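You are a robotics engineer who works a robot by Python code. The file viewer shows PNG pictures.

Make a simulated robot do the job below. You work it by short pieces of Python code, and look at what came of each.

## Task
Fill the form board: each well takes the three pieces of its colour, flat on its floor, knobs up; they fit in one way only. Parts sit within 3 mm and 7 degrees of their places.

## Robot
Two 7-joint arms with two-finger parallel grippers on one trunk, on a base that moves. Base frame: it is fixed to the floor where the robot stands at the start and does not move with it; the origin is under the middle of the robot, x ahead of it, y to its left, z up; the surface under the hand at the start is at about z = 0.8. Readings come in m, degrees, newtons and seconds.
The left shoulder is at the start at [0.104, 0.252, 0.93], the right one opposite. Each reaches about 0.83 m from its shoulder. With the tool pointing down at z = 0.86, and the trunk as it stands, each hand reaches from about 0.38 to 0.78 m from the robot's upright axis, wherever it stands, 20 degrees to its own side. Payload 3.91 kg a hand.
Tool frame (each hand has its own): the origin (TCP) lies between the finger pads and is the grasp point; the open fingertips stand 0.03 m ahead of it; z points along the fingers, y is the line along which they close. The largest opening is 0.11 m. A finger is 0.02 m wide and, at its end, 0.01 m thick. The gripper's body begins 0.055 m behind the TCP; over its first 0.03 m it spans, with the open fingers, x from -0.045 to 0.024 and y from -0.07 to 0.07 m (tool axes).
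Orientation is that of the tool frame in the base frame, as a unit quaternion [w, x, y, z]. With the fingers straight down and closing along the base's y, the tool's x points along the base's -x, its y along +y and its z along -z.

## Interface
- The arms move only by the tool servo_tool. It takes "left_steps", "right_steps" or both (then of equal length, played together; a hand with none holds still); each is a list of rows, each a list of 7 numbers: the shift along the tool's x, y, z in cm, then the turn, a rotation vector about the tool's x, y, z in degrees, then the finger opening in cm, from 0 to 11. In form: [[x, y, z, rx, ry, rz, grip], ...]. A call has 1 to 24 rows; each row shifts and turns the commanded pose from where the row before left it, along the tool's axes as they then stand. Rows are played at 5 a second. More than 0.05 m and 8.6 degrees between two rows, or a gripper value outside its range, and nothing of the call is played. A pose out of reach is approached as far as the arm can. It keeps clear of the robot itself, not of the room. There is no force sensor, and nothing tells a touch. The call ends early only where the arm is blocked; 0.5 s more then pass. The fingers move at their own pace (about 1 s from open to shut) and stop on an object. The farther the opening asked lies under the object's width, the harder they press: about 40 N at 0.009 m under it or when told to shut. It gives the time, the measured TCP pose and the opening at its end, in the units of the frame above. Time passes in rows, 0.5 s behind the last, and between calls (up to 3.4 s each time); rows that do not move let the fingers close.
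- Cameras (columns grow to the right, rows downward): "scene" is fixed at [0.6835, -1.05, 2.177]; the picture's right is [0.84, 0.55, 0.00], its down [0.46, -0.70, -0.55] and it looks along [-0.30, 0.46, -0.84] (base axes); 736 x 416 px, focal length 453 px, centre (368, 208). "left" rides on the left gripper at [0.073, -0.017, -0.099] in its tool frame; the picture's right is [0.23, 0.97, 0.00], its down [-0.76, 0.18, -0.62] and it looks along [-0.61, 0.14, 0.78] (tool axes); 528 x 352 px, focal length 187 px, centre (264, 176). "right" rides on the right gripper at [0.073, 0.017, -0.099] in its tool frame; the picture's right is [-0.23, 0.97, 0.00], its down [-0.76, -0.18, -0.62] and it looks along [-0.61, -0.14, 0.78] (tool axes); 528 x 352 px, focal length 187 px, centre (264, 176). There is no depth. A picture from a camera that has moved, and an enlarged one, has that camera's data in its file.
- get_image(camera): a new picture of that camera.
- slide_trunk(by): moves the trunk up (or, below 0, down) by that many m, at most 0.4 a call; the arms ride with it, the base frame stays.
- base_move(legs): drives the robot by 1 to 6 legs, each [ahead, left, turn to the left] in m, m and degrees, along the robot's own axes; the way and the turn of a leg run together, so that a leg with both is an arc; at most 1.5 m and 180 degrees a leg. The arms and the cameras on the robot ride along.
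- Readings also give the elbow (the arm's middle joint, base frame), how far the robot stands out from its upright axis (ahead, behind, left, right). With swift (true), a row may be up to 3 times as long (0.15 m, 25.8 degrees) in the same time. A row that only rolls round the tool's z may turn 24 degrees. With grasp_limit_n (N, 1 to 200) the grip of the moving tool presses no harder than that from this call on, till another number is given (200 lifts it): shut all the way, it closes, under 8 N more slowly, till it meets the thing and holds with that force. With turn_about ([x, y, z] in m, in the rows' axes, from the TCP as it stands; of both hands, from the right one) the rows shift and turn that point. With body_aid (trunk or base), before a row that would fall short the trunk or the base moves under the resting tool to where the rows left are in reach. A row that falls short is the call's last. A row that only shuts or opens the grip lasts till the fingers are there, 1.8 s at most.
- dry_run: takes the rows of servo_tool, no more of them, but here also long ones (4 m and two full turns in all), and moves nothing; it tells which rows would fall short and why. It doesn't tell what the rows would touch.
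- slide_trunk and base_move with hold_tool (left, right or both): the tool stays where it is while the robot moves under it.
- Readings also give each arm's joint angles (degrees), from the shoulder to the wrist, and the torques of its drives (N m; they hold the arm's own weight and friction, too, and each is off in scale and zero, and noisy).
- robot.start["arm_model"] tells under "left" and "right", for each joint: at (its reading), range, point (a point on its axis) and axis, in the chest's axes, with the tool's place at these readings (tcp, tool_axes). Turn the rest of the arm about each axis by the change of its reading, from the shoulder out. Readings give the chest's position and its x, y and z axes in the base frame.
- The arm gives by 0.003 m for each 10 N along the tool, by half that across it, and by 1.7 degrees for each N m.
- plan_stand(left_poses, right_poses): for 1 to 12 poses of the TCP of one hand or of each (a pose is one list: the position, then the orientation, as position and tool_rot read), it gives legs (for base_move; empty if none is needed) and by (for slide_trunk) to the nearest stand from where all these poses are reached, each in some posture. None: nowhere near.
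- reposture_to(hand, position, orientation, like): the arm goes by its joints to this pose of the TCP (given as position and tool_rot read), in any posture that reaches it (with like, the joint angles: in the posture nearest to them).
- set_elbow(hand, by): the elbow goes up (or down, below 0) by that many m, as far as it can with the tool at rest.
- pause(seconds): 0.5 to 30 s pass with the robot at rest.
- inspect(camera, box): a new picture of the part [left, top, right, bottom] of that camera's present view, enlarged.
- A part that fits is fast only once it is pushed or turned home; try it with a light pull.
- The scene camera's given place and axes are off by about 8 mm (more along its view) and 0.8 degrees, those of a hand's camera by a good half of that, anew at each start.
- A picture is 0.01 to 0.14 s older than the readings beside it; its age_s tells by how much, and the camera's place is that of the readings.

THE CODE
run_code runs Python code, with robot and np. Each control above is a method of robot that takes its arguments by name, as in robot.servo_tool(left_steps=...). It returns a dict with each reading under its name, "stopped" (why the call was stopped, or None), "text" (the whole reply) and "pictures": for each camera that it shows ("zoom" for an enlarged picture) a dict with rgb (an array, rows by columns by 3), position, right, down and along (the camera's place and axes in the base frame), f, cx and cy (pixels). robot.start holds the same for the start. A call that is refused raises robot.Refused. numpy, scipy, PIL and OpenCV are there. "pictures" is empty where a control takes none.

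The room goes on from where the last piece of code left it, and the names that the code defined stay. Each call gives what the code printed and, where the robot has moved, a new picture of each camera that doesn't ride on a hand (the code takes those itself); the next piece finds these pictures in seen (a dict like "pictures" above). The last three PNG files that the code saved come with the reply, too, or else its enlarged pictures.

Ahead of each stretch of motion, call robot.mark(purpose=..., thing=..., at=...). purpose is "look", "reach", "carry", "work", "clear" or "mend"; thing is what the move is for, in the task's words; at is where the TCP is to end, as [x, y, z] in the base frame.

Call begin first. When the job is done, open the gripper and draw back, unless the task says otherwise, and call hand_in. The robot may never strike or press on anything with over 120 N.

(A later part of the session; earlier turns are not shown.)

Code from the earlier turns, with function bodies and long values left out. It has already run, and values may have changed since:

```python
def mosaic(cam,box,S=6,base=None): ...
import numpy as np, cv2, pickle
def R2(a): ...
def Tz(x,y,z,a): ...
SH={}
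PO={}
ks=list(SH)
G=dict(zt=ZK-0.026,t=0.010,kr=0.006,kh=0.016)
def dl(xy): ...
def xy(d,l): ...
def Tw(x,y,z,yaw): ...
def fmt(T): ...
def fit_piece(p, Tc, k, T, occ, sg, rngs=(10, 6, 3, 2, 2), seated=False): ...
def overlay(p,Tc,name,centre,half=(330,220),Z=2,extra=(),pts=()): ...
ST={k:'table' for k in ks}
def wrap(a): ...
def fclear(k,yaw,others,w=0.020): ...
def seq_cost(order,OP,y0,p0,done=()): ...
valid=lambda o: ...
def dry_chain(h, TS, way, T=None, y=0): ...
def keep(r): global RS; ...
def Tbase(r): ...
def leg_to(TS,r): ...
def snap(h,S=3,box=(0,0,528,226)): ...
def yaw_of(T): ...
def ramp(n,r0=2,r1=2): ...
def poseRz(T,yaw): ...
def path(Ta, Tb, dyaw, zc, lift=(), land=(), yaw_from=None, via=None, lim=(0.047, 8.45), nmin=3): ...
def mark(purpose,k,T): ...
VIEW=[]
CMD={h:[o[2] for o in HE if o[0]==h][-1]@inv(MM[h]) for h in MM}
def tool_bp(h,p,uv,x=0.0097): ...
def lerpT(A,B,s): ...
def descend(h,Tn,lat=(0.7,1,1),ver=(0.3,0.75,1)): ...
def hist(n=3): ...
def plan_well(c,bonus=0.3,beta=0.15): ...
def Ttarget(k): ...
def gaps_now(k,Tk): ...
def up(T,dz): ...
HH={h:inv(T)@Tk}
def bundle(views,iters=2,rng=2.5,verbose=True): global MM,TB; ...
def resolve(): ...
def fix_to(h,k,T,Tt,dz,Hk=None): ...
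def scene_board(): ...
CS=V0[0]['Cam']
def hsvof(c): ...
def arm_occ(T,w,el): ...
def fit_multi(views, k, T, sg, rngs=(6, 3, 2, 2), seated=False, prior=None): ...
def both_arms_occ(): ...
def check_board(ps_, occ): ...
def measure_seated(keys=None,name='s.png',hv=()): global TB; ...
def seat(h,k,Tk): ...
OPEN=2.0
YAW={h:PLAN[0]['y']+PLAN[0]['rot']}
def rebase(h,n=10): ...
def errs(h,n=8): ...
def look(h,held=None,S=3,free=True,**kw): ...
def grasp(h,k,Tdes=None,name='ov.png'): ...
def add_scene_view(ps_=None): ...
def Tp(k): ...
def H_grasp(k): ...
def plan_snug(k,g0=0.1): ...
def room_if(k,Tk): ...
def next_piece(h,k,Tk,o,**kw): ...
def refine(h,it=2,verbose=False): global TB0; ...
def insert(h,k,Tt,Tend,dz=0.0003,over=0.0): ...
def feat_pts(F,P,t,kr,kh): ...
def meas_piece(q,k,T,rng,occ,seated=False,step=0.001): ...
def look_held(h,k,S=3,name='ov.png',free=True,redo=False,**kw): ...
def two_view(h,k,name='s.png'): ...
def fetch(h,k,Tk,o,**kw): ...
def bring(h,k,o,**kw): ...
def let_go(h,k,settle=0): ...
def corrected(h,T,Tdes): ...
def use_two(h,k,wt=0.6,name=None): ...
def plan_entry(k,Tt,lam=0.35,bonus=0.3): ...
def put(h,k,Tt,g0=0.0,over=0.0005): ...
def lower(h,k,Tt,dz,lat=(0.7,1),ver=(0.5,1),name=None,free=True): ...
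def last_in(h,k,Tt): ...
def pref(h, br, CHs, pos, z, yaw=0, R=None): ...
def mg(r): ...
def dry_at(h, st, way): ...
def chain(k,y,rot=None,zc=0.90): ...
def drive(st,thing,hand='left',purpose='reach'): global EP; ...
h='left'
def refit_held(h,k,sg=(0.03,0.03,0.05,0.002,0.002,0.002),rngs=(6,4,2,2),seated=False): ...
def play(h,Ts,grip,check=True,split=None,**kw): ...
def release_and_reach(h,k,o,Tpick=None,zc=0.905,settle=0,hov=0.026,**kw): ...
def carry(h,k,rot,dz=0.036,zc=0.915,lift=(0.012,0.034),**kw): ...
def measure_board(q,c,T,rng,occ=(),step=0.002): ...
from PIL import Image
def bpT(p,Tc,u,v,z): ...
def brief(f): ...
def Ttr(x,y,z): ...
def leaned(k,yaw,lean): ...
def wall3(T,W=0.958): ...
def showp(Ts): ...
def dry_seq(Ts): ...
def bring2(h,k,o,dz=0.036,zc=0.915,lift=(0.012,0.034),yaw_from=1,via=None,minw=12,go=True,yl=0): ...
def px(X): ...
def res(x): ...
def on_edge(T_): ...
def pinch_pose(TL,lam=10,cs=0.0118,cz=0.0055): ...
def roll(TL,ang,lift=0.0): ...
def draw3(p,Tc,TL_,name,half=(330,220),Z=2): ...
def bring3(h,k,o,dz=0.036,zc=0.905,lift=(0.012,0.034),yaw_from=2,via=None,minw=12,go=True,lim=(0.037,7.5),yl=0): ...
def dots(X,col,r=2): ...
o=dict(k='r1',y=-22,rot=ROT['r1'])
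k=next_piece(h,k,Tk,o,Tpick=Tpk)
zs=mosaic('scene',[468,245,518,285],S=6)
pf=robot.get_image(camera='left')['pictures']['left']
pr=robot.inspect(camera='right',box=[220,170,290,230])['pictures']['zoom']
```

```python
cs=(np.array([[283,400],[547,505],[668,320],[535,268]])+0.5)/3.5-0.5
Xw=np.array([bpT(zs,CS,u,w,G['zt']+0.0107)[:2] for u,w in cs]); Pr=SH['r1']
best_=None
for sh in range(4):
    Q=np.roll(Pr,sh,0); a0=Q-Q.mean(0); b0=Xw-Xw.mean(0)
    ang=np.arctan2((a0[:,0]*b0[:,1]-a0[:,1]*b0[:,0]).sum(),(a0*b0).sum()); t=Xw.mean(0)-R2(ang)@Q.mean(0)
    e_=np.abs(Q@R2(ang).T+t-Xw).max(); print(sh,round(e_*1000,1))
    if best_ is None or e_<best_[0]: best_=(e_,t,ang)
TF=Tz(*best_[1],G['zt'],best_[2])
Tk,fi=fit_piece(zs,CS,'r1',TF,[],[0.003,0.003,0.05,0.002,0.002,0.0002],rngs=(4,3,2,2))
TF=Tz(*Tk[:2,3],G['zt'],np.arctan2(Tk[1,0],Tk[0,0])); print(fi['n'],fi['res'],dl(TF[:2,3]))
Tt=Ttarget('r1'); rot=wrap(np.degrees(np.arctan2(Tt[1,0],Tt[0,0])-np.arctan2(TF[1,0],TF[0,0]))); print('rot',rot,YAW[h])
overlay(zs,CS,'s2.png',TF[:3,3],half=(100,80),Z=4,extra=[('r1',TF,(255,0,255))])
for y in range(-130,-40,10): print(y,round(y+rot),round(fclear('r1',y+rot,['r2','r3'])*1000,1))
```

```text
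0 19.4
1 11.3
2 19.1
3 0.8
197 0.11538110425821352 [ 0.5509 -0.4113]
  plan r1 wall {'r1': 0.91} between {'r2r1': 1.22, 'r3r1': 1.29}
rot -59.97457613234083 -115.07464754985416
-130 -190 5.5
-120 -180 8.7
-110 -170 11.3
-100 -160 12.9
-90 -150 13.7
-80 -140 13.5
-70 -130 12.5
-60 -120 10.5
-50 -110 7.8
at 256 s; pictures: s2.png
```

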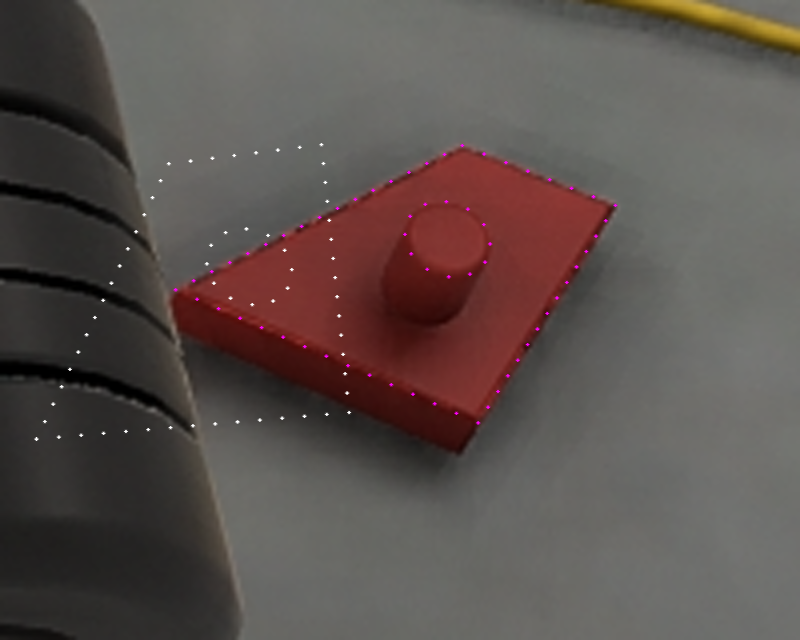

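```python
PO['r1']=np.array([TF[0,3],TF[1,3],np.arctan2(TF[1,0],TF[0,0])]); ST['r1']='table'; k='r1'
o=dict(k=k,y=-65,rot=rot)
Tpk=leaned(k,-65,0)
Ts=path(CMD[h],up(Tpk,0.026),-65-YAW[h],0.90,land=(0.006,),lim=(0.047,8.5)); showp(Ts)
YAW[h]=-65; mark('mend',k,Tpk); play(h,Ts,OPEN)
p,T,info=look(h); errs(h,1)
v=VIEW[-1]; overlay(v['p'],v['Cam'],'ov.png',Tp(k)[:3,3],Z=1.5)
```

```text
[ 0.747 -0.232] 0.8965 -112.3 [141 125 146]
   [ 0.725 -0.252] 0.8991 -105.9 [160 154 168]
   [ 0.695 -0.279] 0.9 -99.5 [188 191 197]
   [ 0.666 -0.306] 0.9 -93.1 [217 230 227]
   [ 0.637 -0.333] 0.9 -86.7 [247 269 256]
   [ 0.607 -0.36 ] 0.8978 -80.3 [278 309 286]
   [ 0.578 -0.387] 0.8899 -73.9 [310 349 315]
   [ 0.558 -0.405] 0.8803 -67.5 [326 381 335]
   [ 0.551 -0.411] 0.876 -65.0 [331 392 342]
   [ 0.551 -0.411] 0.87 -65.0 [331 392 342]
  left 10 rows t=258.4 w=0.0199 j=[110   7 -87 105  81 -94  47] el=[0.7283, 0.0604, 1.0409] chest z 1.107
  look n=351 res=0.18 inl=0.85 | vs reading mm [-0.92  0.27 -0.58] deg [0.05 0.   0.01]
   t=258.4 free actual-cmd mm [-1.48 -0.33 -0.28] deg [-0.1  -0.14 -0.23]
at 258 s; pictures: scene, ov.png
```

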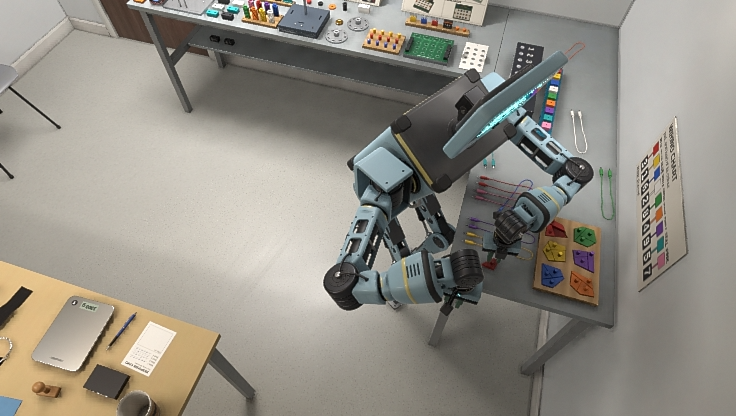

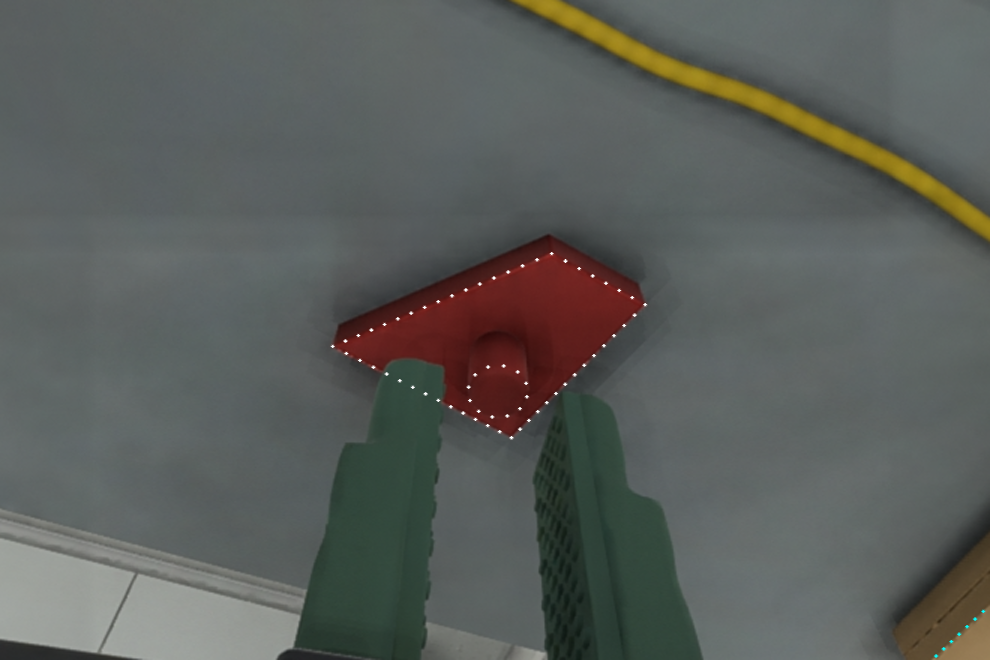

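```python
SHUT=0.5
grasp(h,k,name='gr.png'); print(fmt(HH[h]))
Tt=bring3(h,k,o,go=False,yaw_from=2,zc=0.897,lift=(0.008,0.024),lim=(0.03,6.5))
```

```text
piece vs model mm [ 0.11 -0.02 -0.29] deg [-0.   0.   0.1] res 0.17 238
  left 4 rows t=259.8 w=0.0105 j=[108   7 -89 104  78 -93  46] el=[0.7241, 0.0588, 1.0252] chest z 1.107
  look n=69 res=0.09 inl=0.72 | vs reading mm [-0.04  0.3  -0.15] deg [-0.02  0.02  0.02]
  at grasp mm [ 1.08 -0.64  0.75] deg [-0.16  0.34  0.28] [15.6, -1.03, 9.03] [14.81, 0.04, 8.72]
  gripped: moved mm [-0.69 -0.38 -0.19] deg [-0.1  -0.2  -0.13] res 0.20 159 in hand [-0.9523 -0.1746 45.038 ]
mm [-0.95 -0.17 45.04] deg [ 49.84 172.45   0.45]
  plan r1 wall {'r1': 0.91} between {'r2r1': 1.22, 'r3r1': 1.29}
  rows 15 wall [141 107 140]
   [ 0.552 -0.411] 0.8521 -64.9 [330 391 341]
   [ 0.552 -0.411] 0.8681 -64.9 [330 391 341]
   [ 0.557 -0.406] 0.8842 -67.0 [327 382 336]
   [ 0.572 -0.392] 0.8938 -72.6 [315 357 321]
   [ 0.593 -0.373] 0.897 -78.2 [294 327 300]
   [ 0.613 -0.355] 0.897 -83.8 [272 297 280]
   [ 0.634 -0.336] 0.897 -89.4 [250 268 260]
   [ 0.654 -0.317] 0.897 -95.0 [230 239 239]
   [ 0.675 -0.298] 0.897 -100.6 [210 211 219]
   [ 0.695 -0.279] 0.897 -106.2 [191 184 199]
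   [ 0.716 -0.26 ] 0.8971 -111.8 [172 157 179]
   [ 0.736 -0.241] 0.8976 -117.4 [155 132 158]
   [ 0.75  -0.228] 0.8982 -123.0 [144 113 145]
   [ 0.755 -0.224] 0.8985 -125.1 [141 107 140]
   [ 0.755 -0.224] 0.8915 -125.1 [141 107 140]
at 260 s; pictures: scene, gr.png
```

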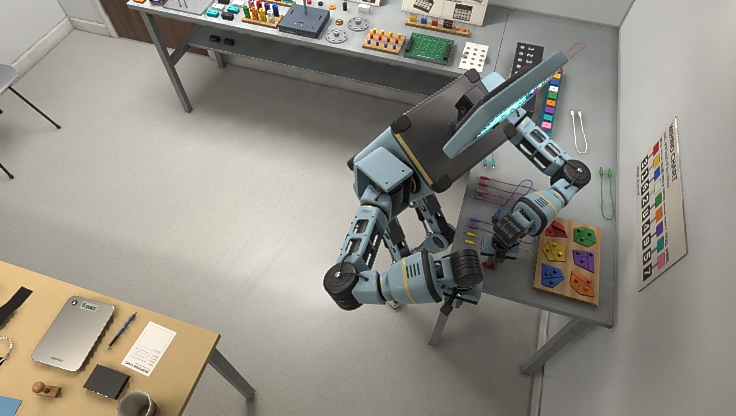

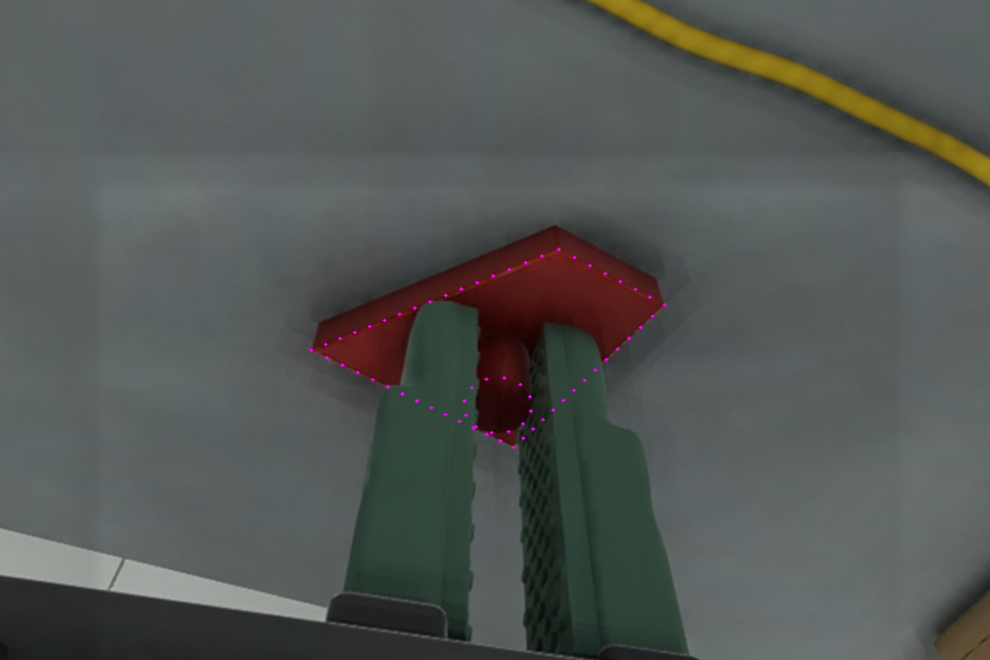

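```python
Tt=bring3(h,k,o,yaw_from=2,zc=0.897,lift=(0.008,0.024),lim=(0.03,6.5))
```

```text
plan r1 wall {'r1': 0.91} between {'r2r1': 1.22, 'r3r1': 1.29}
  rows 15 wall [141 107 140]
  left 15 rows t=263.2 w=0.0105 j=[111  49 -82 114  85 -94 -47] el=[0.6922, 0.2948, 1.0637] chest z 1.109
  look n=191 res=0.12 inl=0.97 | vs reading mm [-0.31  0.85  0.34] deg [0.03 0.01 0.04]
  in hand change mm [-0.17 -0.03  0.04] deg [-0.11  0.03 -0.26] n 157 res 0.26 inl 0.94 gaps {'wall': 0.25, 'r2': -0.17, 'r3': 2.12, 'z': [35.41, 35.46]} tq [14.65, 1.82, 8.88, 1.02]
  off target mm [ 0.24  1.2  35.44] yaw -0.37 tilt [-0.06 -0.04]
   t=263.2 free actual-cmd mm [ 0.23  1.08 -0.6 ] deg [-0.07 -0.05 -0.12]
at 263 s; pictures: scene, ov.png
```

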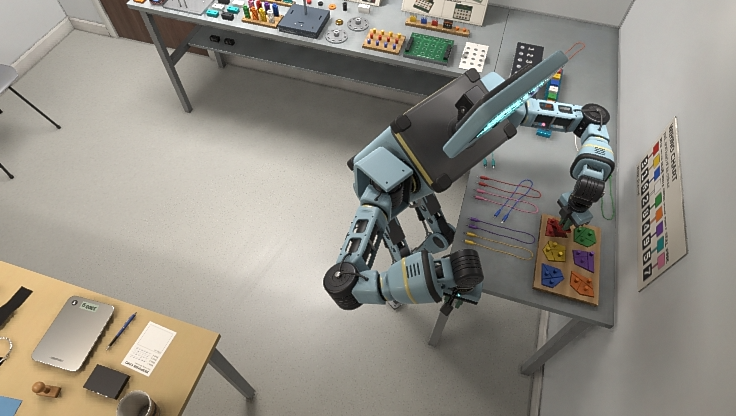

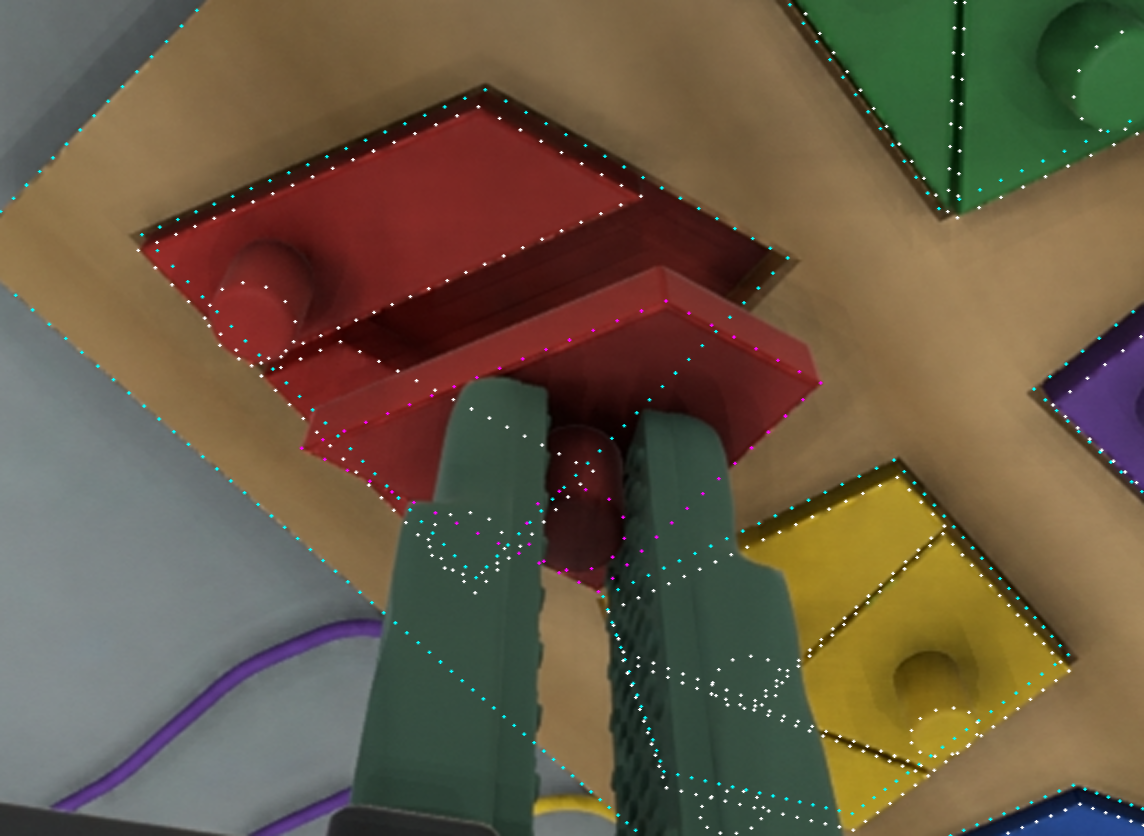

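```python
lower(h,k,Tt,0.014,lat=(0.7,1,1,1),ver=(0.3,0.7,0.92,1)); use_two(h,k,name='s2.png')
```

```text
off target mm [ 0.24  1.2  35.44] yaw -0.37 tilt [-0.06 -0.04]
  left 4 rows t=264.5 w=0.0105 j=[111  49 -85 114  83 -91 -46] el=[0.691, 0.2963, 1.0585] chest z 1.106
  look n=154 res=0.12 inl=0.99 | vs reading mm [-0.96  0.9  -0.65] deg [0.04 0.01 0.07]
  in hand change mm [-0.02  0.13  0.01] deg [-0.02  0.01  0.13] n 159 res 0.15 inl 0.89 gaps {'wall': 0.77, 'r2': 1.0, 'r3': 1.54, 'z': [14.22, 14.24]} tq [14.35, 0.82, 8.66, 0.71]
  off target mm [ 0.25  0.2  14.23] yaw 0.17 tilt [0.   0.03]
   t=264.5 free actual-cmd mm [ 0.17  0.78 -0.16] deg [-0.01 -0.13 -0.08]
  two views [159, 162] [0.34, 0.18] mm [-0.11 -0.08  0.26] deg [0.07 0.04 0.25] {'wall': 0.67, 'r2': 0.81, 'r3': 1.41, 'z': [14.46, 14.54]}
at 264 s; pictures: scene, ov.png, s2.png
```

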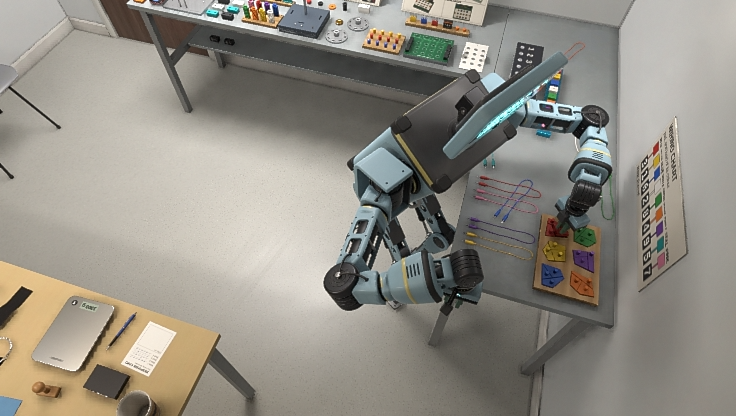

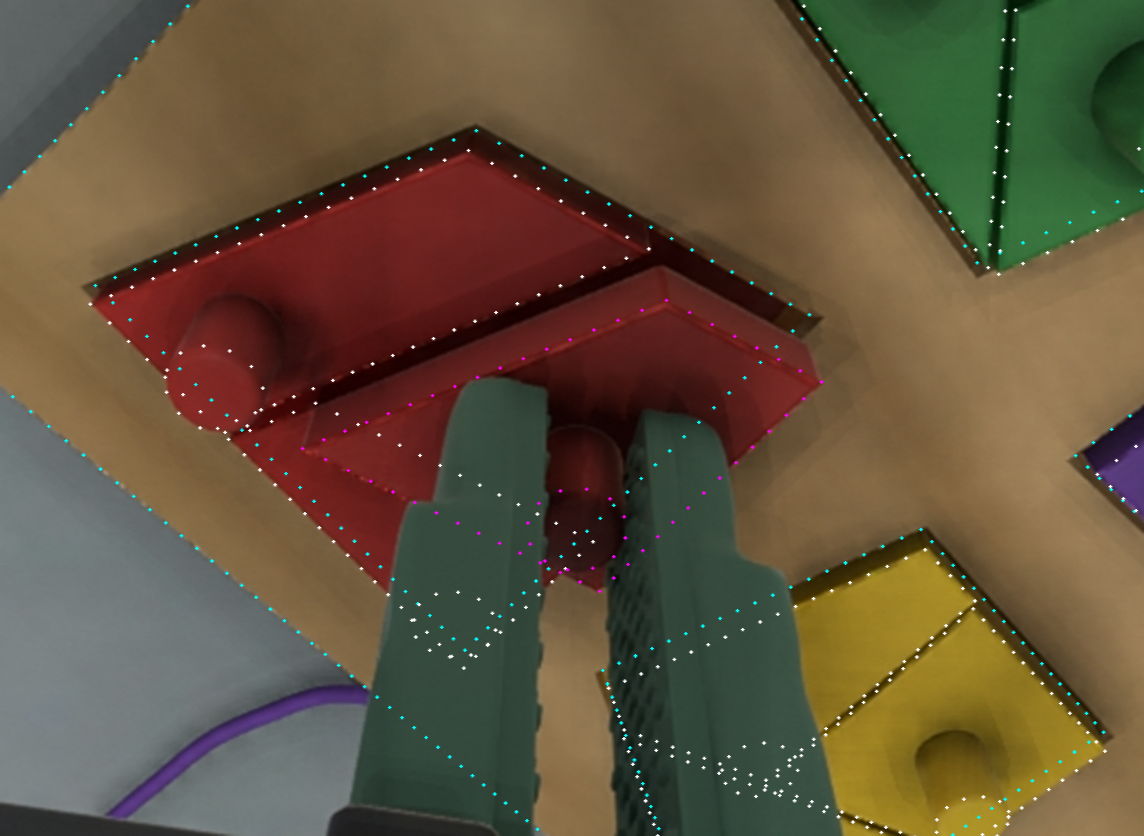

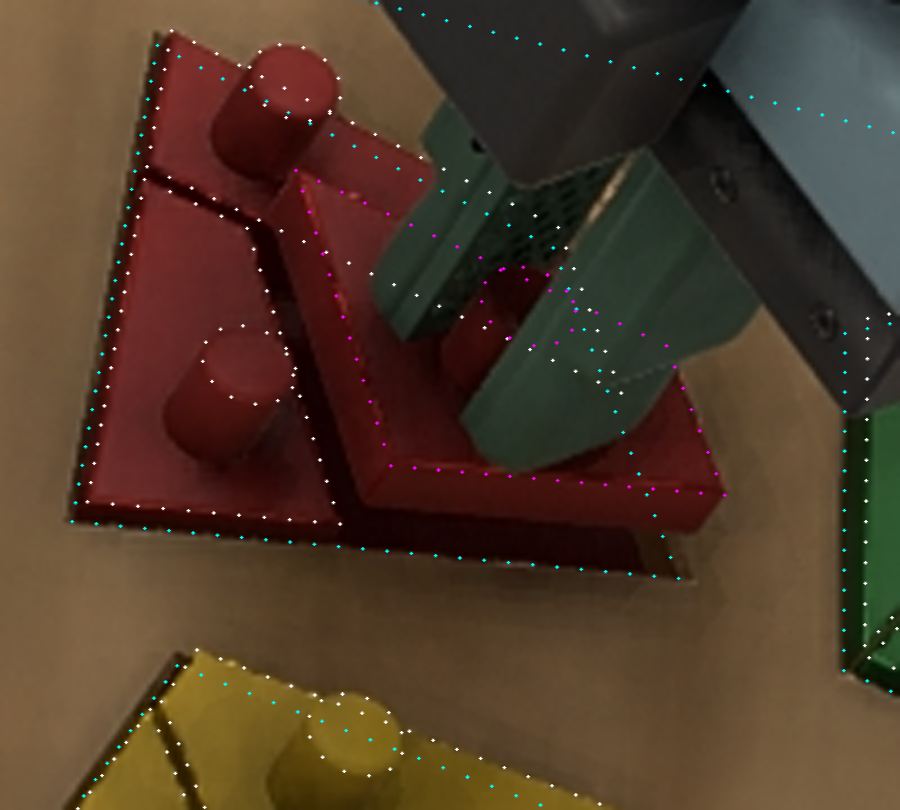

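```python
p,T,Tk=last_in(h,k,Tt)
```

```text
off target mm [ 0.21  0.27 14.39] yaw 0.32 tilt [0.05 0.05]
  left 3 rows t=265.4 w=0.0105 j=[111  49 -85 114  83 -90 -47] el=[0.6916, 0.2958, 1.0595] chest z 1.106
  look n=154 res=0.10 inl=0.99 | vs reading mm [-1.07  1.61  0.05] deg [ 0.04  0.01 -0.  ]
  in hand change mm [0.08 0.11 0.01] deg [-0.02  0.    0.05] n 91 res 0.30 inl 0.84 gaps {'wall': 0.9, 'r2': 1.38, 'r3': 0.77, 'z': [8.99, 9.05]} tq [14.18, 1.85, 8.84, 1.11]
  off target mm [-0.4  -0.27  9.02] yaw -0.18 tilt [-0.04  0.03]
   t=265.4 touch actual-cmd mm [-0.37  0.27  1.12] deg [-0.03 -0.06 -0.31]
  off target mm [-0.4  -0.27  9.02] yaw -0.18 tilt [-0.04  0.03]
  left 3 rows t=266.3 w=0.0105 j=[110  49 -86 114  82 -90 -46] el=[0.6928, 0.2955, 1.0529] chest z 1.106
  look n=146 res=0.09 inl=0.97 | vs reading mm [-0.29  1.4   0.18] deg [ 0.03  0.02 -0.03]
  in hand change mm [ 0.09 -0.05  0.02] deg [ 0.01  0.   -0.25] n 90 res 0.23 inl 0.81 gaps {'wall': 1.12, 'r2': 1.34, 'r3': 0.6, 'z': [-0.2, -0.17]} tq [13.54, 0.99, 8.33, 0.79]
  off target mm [-0.73 -0.14 -0.18] yaw 0.07 tilt [0.   0.06]
   t=266.3 touch actual-cmd mm [-0.9  -0.05  0.43] deg [-0.01 -0.08  0.05]
at 266 s; pictures: scene, ov.png
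```

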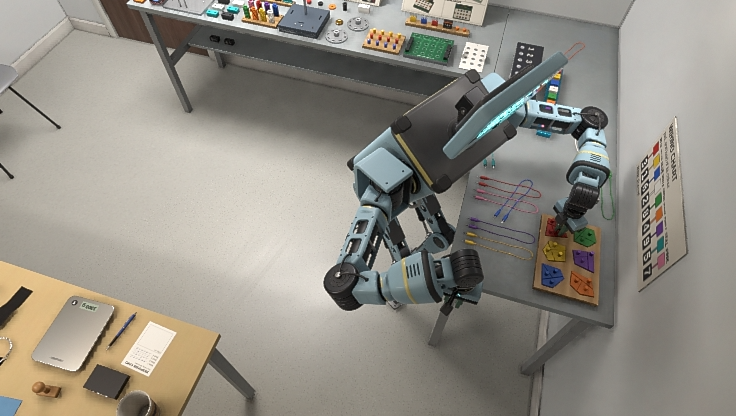

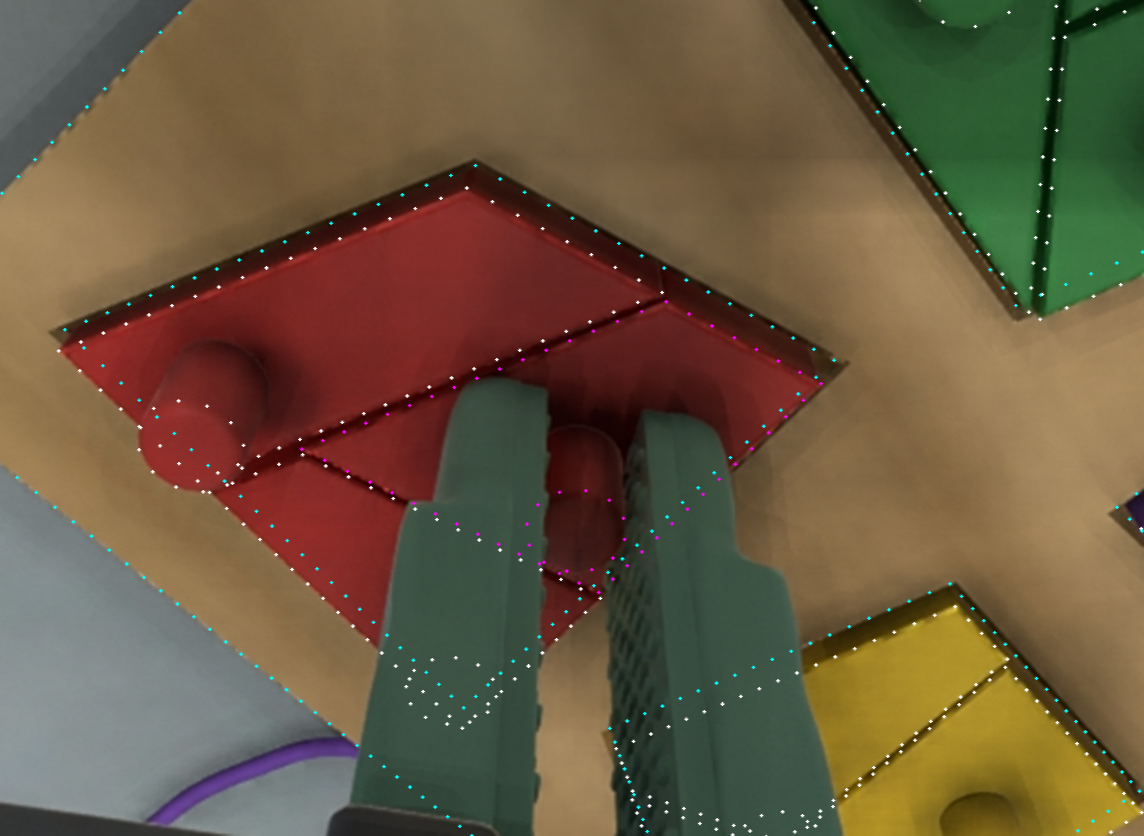

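```python
seat(h,k,Tk)
Tend=Tw(*xy(0.71,-0.17),0.99,YAW[h])
Ts=path(CMD[h],Tend,0,None,lift=(0.012,0.032),lim=(0.045,8))
showp(Ts)
print(dry_seq(Ts))
mark('clear',k,Tend)
play(h,[CMD[h].copy()],OPEN,check=False)
g=[OPEN,OPEN]+list(np.linspace(2.6,5,len(Ts)-2))
play(h,Ts,g)
measure_seated(keys=ks)
ps_=scene_board()
Image.fromarray(cv2.resize(ps_['rgb'],None,fx=1.7,fy=1.7,interpolation=cv2.INTER_CUBIC)).save('fin.png')
```

```text
[ 0.755 -0.224] 0.8666 -124.9 [141 107 140]
   [ 0.755 -0.224] 0.8866 -124.9 [141 107 140]
   [ 0.751 -0.22 ] 0.8955 -124.9 [144 111 144]
   [ 0.739 -0.206] 0.9222 -124.9 [156 122 155]
   [ 0.724 -0.187] 0.9577 -124.9 [171 137 170]
   [ 0.713 -0.174] 0.9819 -125.0 [181 148 180]
   [ 0.71 -0.17] 0.99 -125.0 [185 151 183]
every row is in reach
  left 1 rows t=266.9 w=0.0193 j=[110  49 -86 114  82 -90 -46] el=[0.6928, 0.2955, 1.0529] chest z 1.106
  left 7 rows t=268.8 w=0.0505 j=[ 124   57  -76  127  102 -102  -40] el=[0.6677, 0.3346, 1.1082] chest z 1.101
  board shift mm -0.00 0.08 deg -0.004 n=245
  r1 n=[173] res=[0.29] moved -0.50 0.03 mm 0.62 deg | from nominal -1.57 0.15 mm 0.73 deg | free fit z [0.05, 0.54] | {'wall': 1.09, 'r2': 1.24, 'r3': -0.18}
  r2 n=[182] res=[0.22] moved -0.02 -0.05 mm 0.44 deg | from nominal -0.52 0.43 mm 0.52 deg | free fit z [-0.17, 0.12] | {'wall': 0.21, 'r1': 1.59, 'r3': 1.96}
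  r3 n=[168] res=[0.3] moved 0.09 -0.05 mm 0.45 deg | from nominal -0.46 -0.83 mm 0.50 deg | free fit z [-0.71, -0.21] | {'wall': -0.06, 'r1': -0.02, 'r2': 2.11}
  y1 n=[202] res=[0.17] moved 0.01 -0.00 mm 0.07 deg | from nominal -0.30 0.31 mm 0.28 deg | free fit z [-0.58, -0.07] | {'wall': 0.93, 'y2': 0.98, 'y3': 0.94}
  y2 n=[191] res=[0.17] moved -0.03 -0.02 mm -0.02 deg | from nominal -0.49 -0.04 mm -0.38 deg | free fit z [-0.38, 0.03] | {'wall': 0.09, 'y1': 1.01, 'y3': 1.85}
  y3 n=[161] res=[0.29] moved -0.04 0.03 mm -0.00 deg | from nominal 0.47 0.72 mm 0.25 deg | free fit z [-0.43, -0.24] | {'wall': 0.02, 'y1': 0.97, 'y2': 1.83}
  g1 n=[201] res=[0.27] moved 0.10 0.01 mm 0.01 deg | from nominal 0.74 -0.35 mm -0.06 deg | free fit z [-0.88, -0.36] | {'wall': -0.04, 'g2': 1.23, 'g3': 1.24}
  g2 n=[189] res=[0.23] moved 0.01 0.02 mm 0.23 deg | from nominal 0.19 -0.79 mm 0.65 deg | free fit z [-0.99, -0.33] | {'wall': -0.24, 'g1': 1.04, 'g3': 1.13}
  g3 n=[125] res=[0.16] moved 0.14 0.59 mm 0.00 deg | from nominal 0.42 0.55 mm -0.29 deg | free fit z [-0.81, 0.23] | {'wall': 0.44, 'g1': 1.42, 'g2': 1.3}
  b1 n=[203] res=[0.22] moved 0.03 -0.02 mm -0.11 deg | from nominal 0.37 0.83 mm -0.05 deg | free fit z [-1.19, -0.44] | {'wall': 0.1, 'b2': 1.9, 'b3': 1.13}
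  b2 n=[163] res=[0.11] moved 0.16 -0.02 mm 0.01 deg | from nominal 0.71 -0.37 mm -0.28 deg | free fit z [-0.4, -0.05] | {'wall': -0.17, 'b1': 1.99, 'b3': 1.68}
  b3 n=[171] res=[0.42] moved 0.11 -0.08 mm -0.03 deg | from nominal 0.15 0.54 mm 0.20 deg | free fit z [-1.29, -0.2] | {'wall': 0.86, 'b1': 1.11, 'b2': 1.57}
  o1 n=[176] res=[0.2] moved 0.28 -0.12 mm 0.49 deg | from nominal -0.26 -0.41 mm 0.53 deg | free fit z [0.49, 1.04] | {'wall': 0.28, 'o2': -0.45, 'o3': 2.03}
  o2 n=[194] res=[0.27] moved -0.27 0.01 mm -0.06 deg | from nominal -0.83 0.59 mm -1.01 deg | free fit z [0.13, 0.56] | {'wall': 0.83, 'o1': -0.72, 'o3': 1.11}
  o3 n=[203] res=[0.24] moved 0.05 -0.23 mm -0.35 deg | from nominal 0.53 0.42 mm -0.17 deg | free fit z [-0.44, -0.11] | {'wall': 0.04, 'o1': 1.96, 'o2': 1.03}
  p1 n=[196] res=[0.28] moved 0.02 -0.02 mm 0.20 deg | from nominal -0.61 0.20 mm 0.82 deg | free fit z [-1.05, -0.21] | {'wall': 0.19, 'p2': 0.18, 'p3': 1.74}
  p2 n=[166] res=[0.32] moved -0.09 -0.02 mm -0.09 deg | from nominal 0.16 -0.03 mm 0.42 deg | free fit z [0.2, 0.93] | {'wall': 0.81, 'p1': 0.15, 'p3': 1.48}
  p3 n=[205] res=[0.12] moved -0.02 0.02 mm 0.07 deg | from nominal 0.62 0.50 mm 0.10 deg | free fit z [-0.3, -0.09] | {'wall': -0.01, 'p1': 1.8, 'p2': 1.47}
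at 269 s; pictures: scene, s.png, fin.png
```

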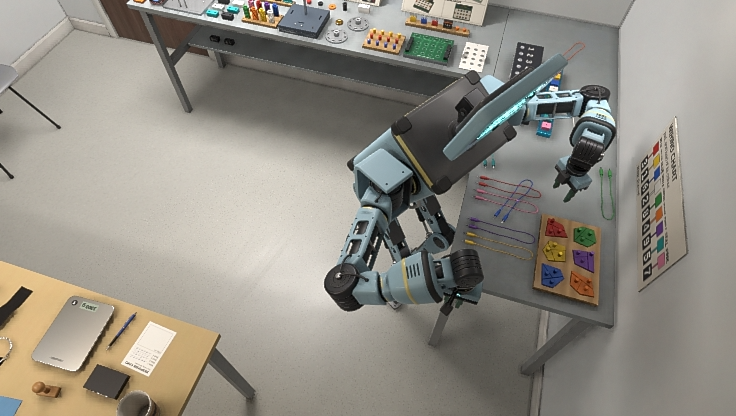

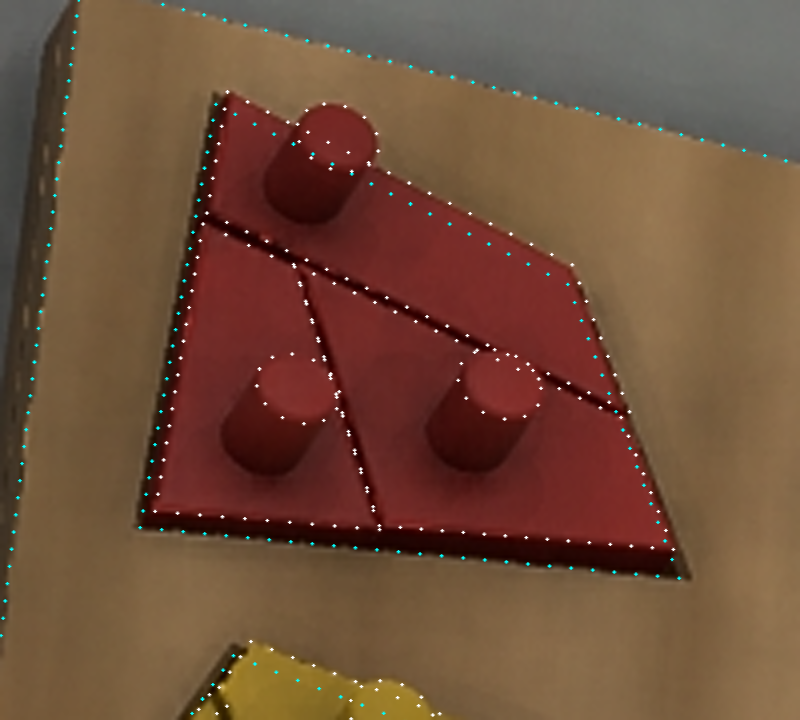

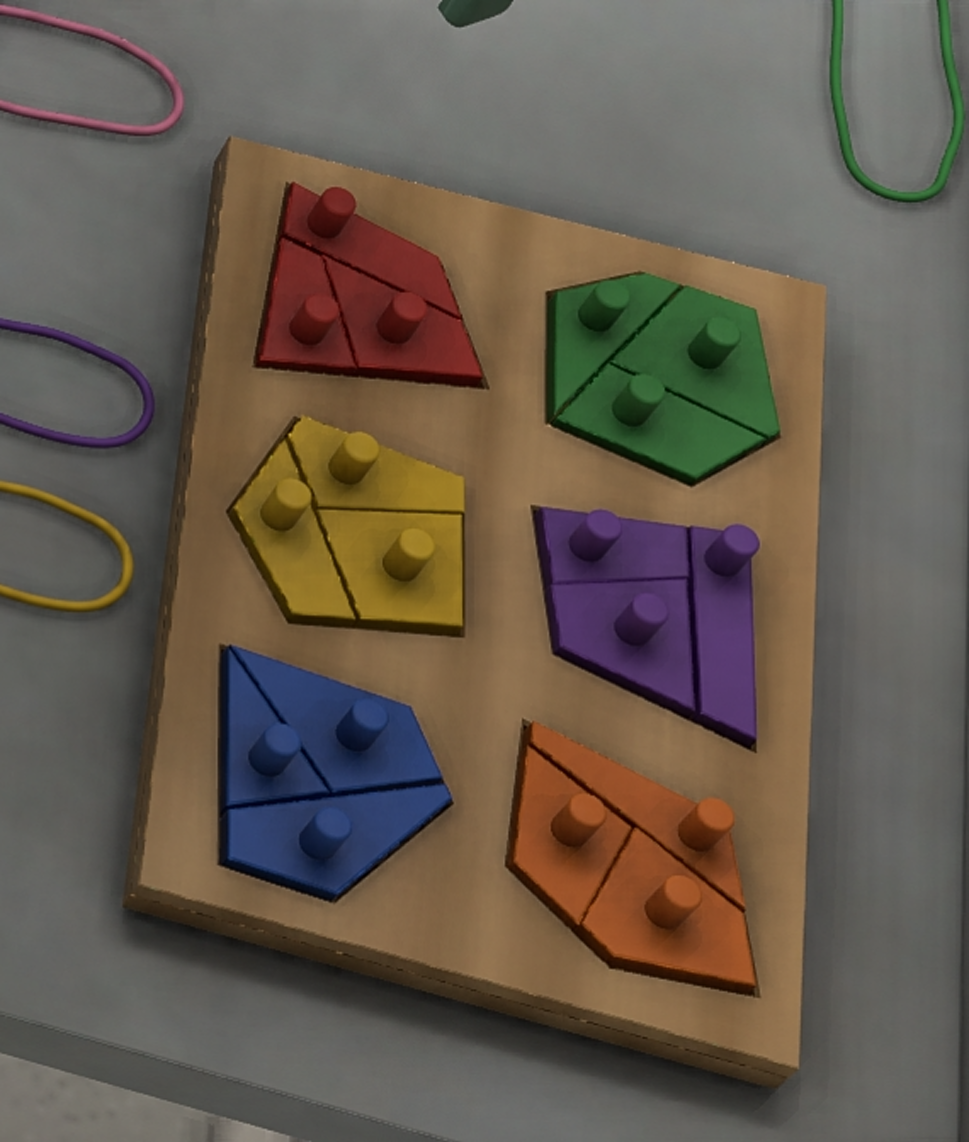

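```python
a=robot.start['pictures']['scene']['rgb']; b=robot.get_image(camera='scene')['pictures']['scene']['rgb']
box=(slice(30,330),slice(440,640))
Image.fromarray(cv2.resize(np.hstack([a[box],b[box]]),None,fx=3.4,fy=3.4,interpolation=cv2.INTER_CUBIC)).save('cmp.png')
pf=robot.get_image(camera='left')['pictures']['left']
Image.fromarray(cv2.resize(pf['rgb'],None,fx=2,fy=2,interpolation=cv2.INTER_CUBIC)).save('w2.png')
Image.fromarray(cv2.resize(np.vstack([a,b]),None,fx=1.3,fy=1.3,interpolation=cv2.INTER_CUBIC)).save('all.png')
```

```text
at 269 s; pictures: cmp.png, w2.png, all.png
```

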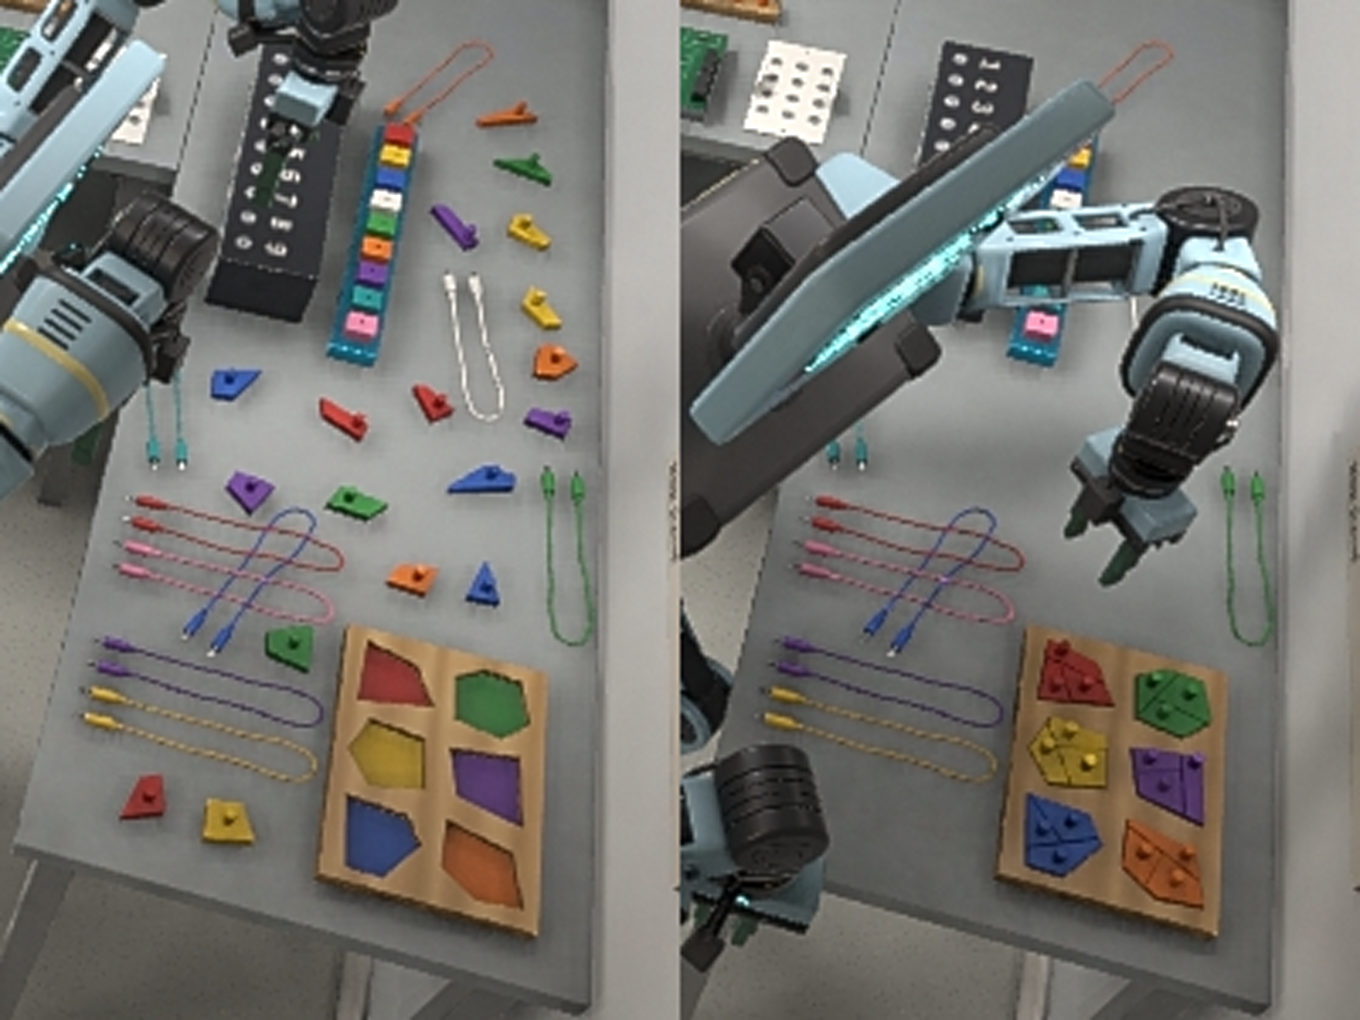

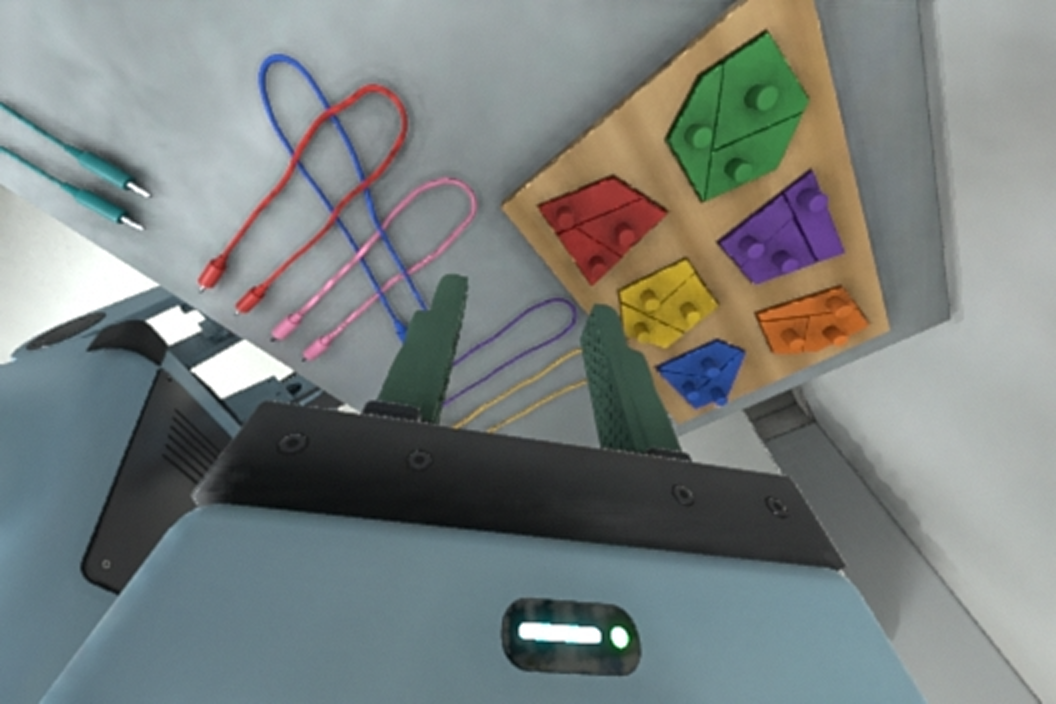

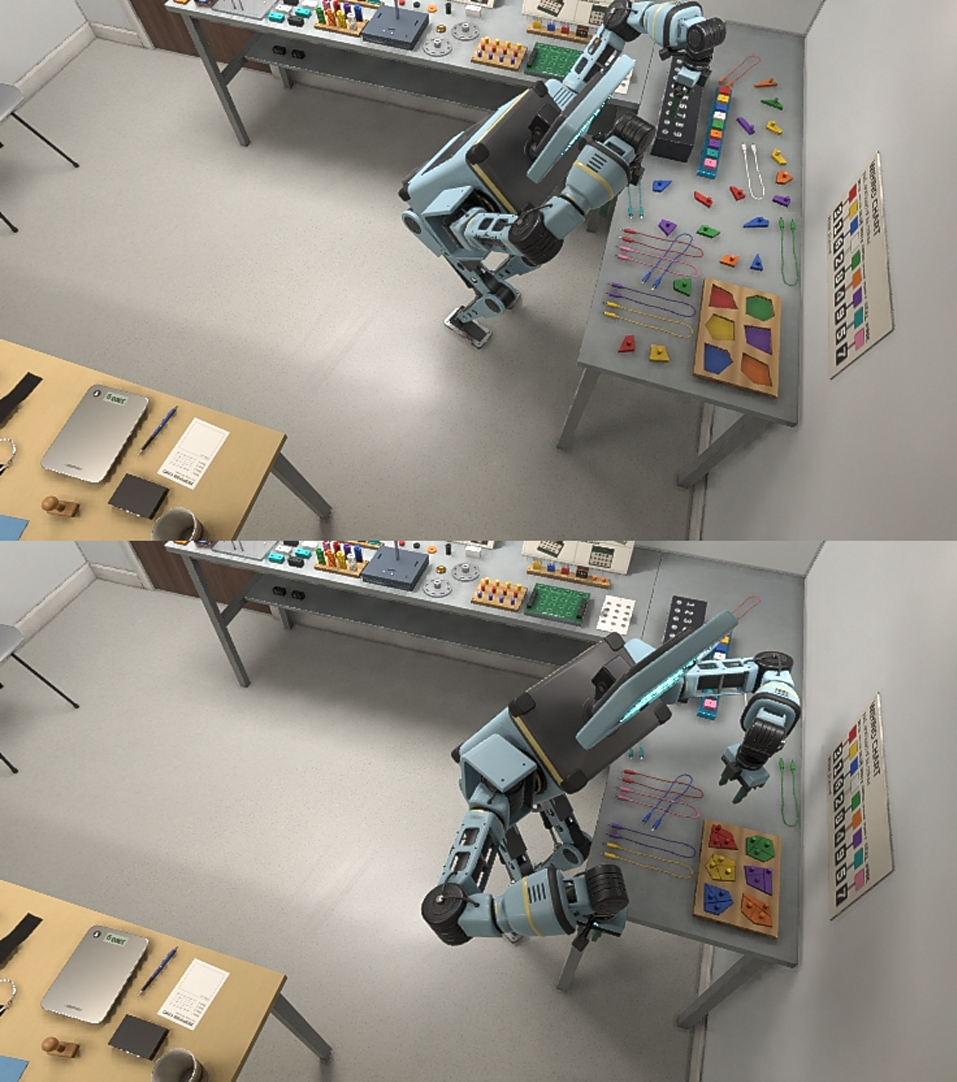

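Request:
hand_in()

```text
Handed in.
```

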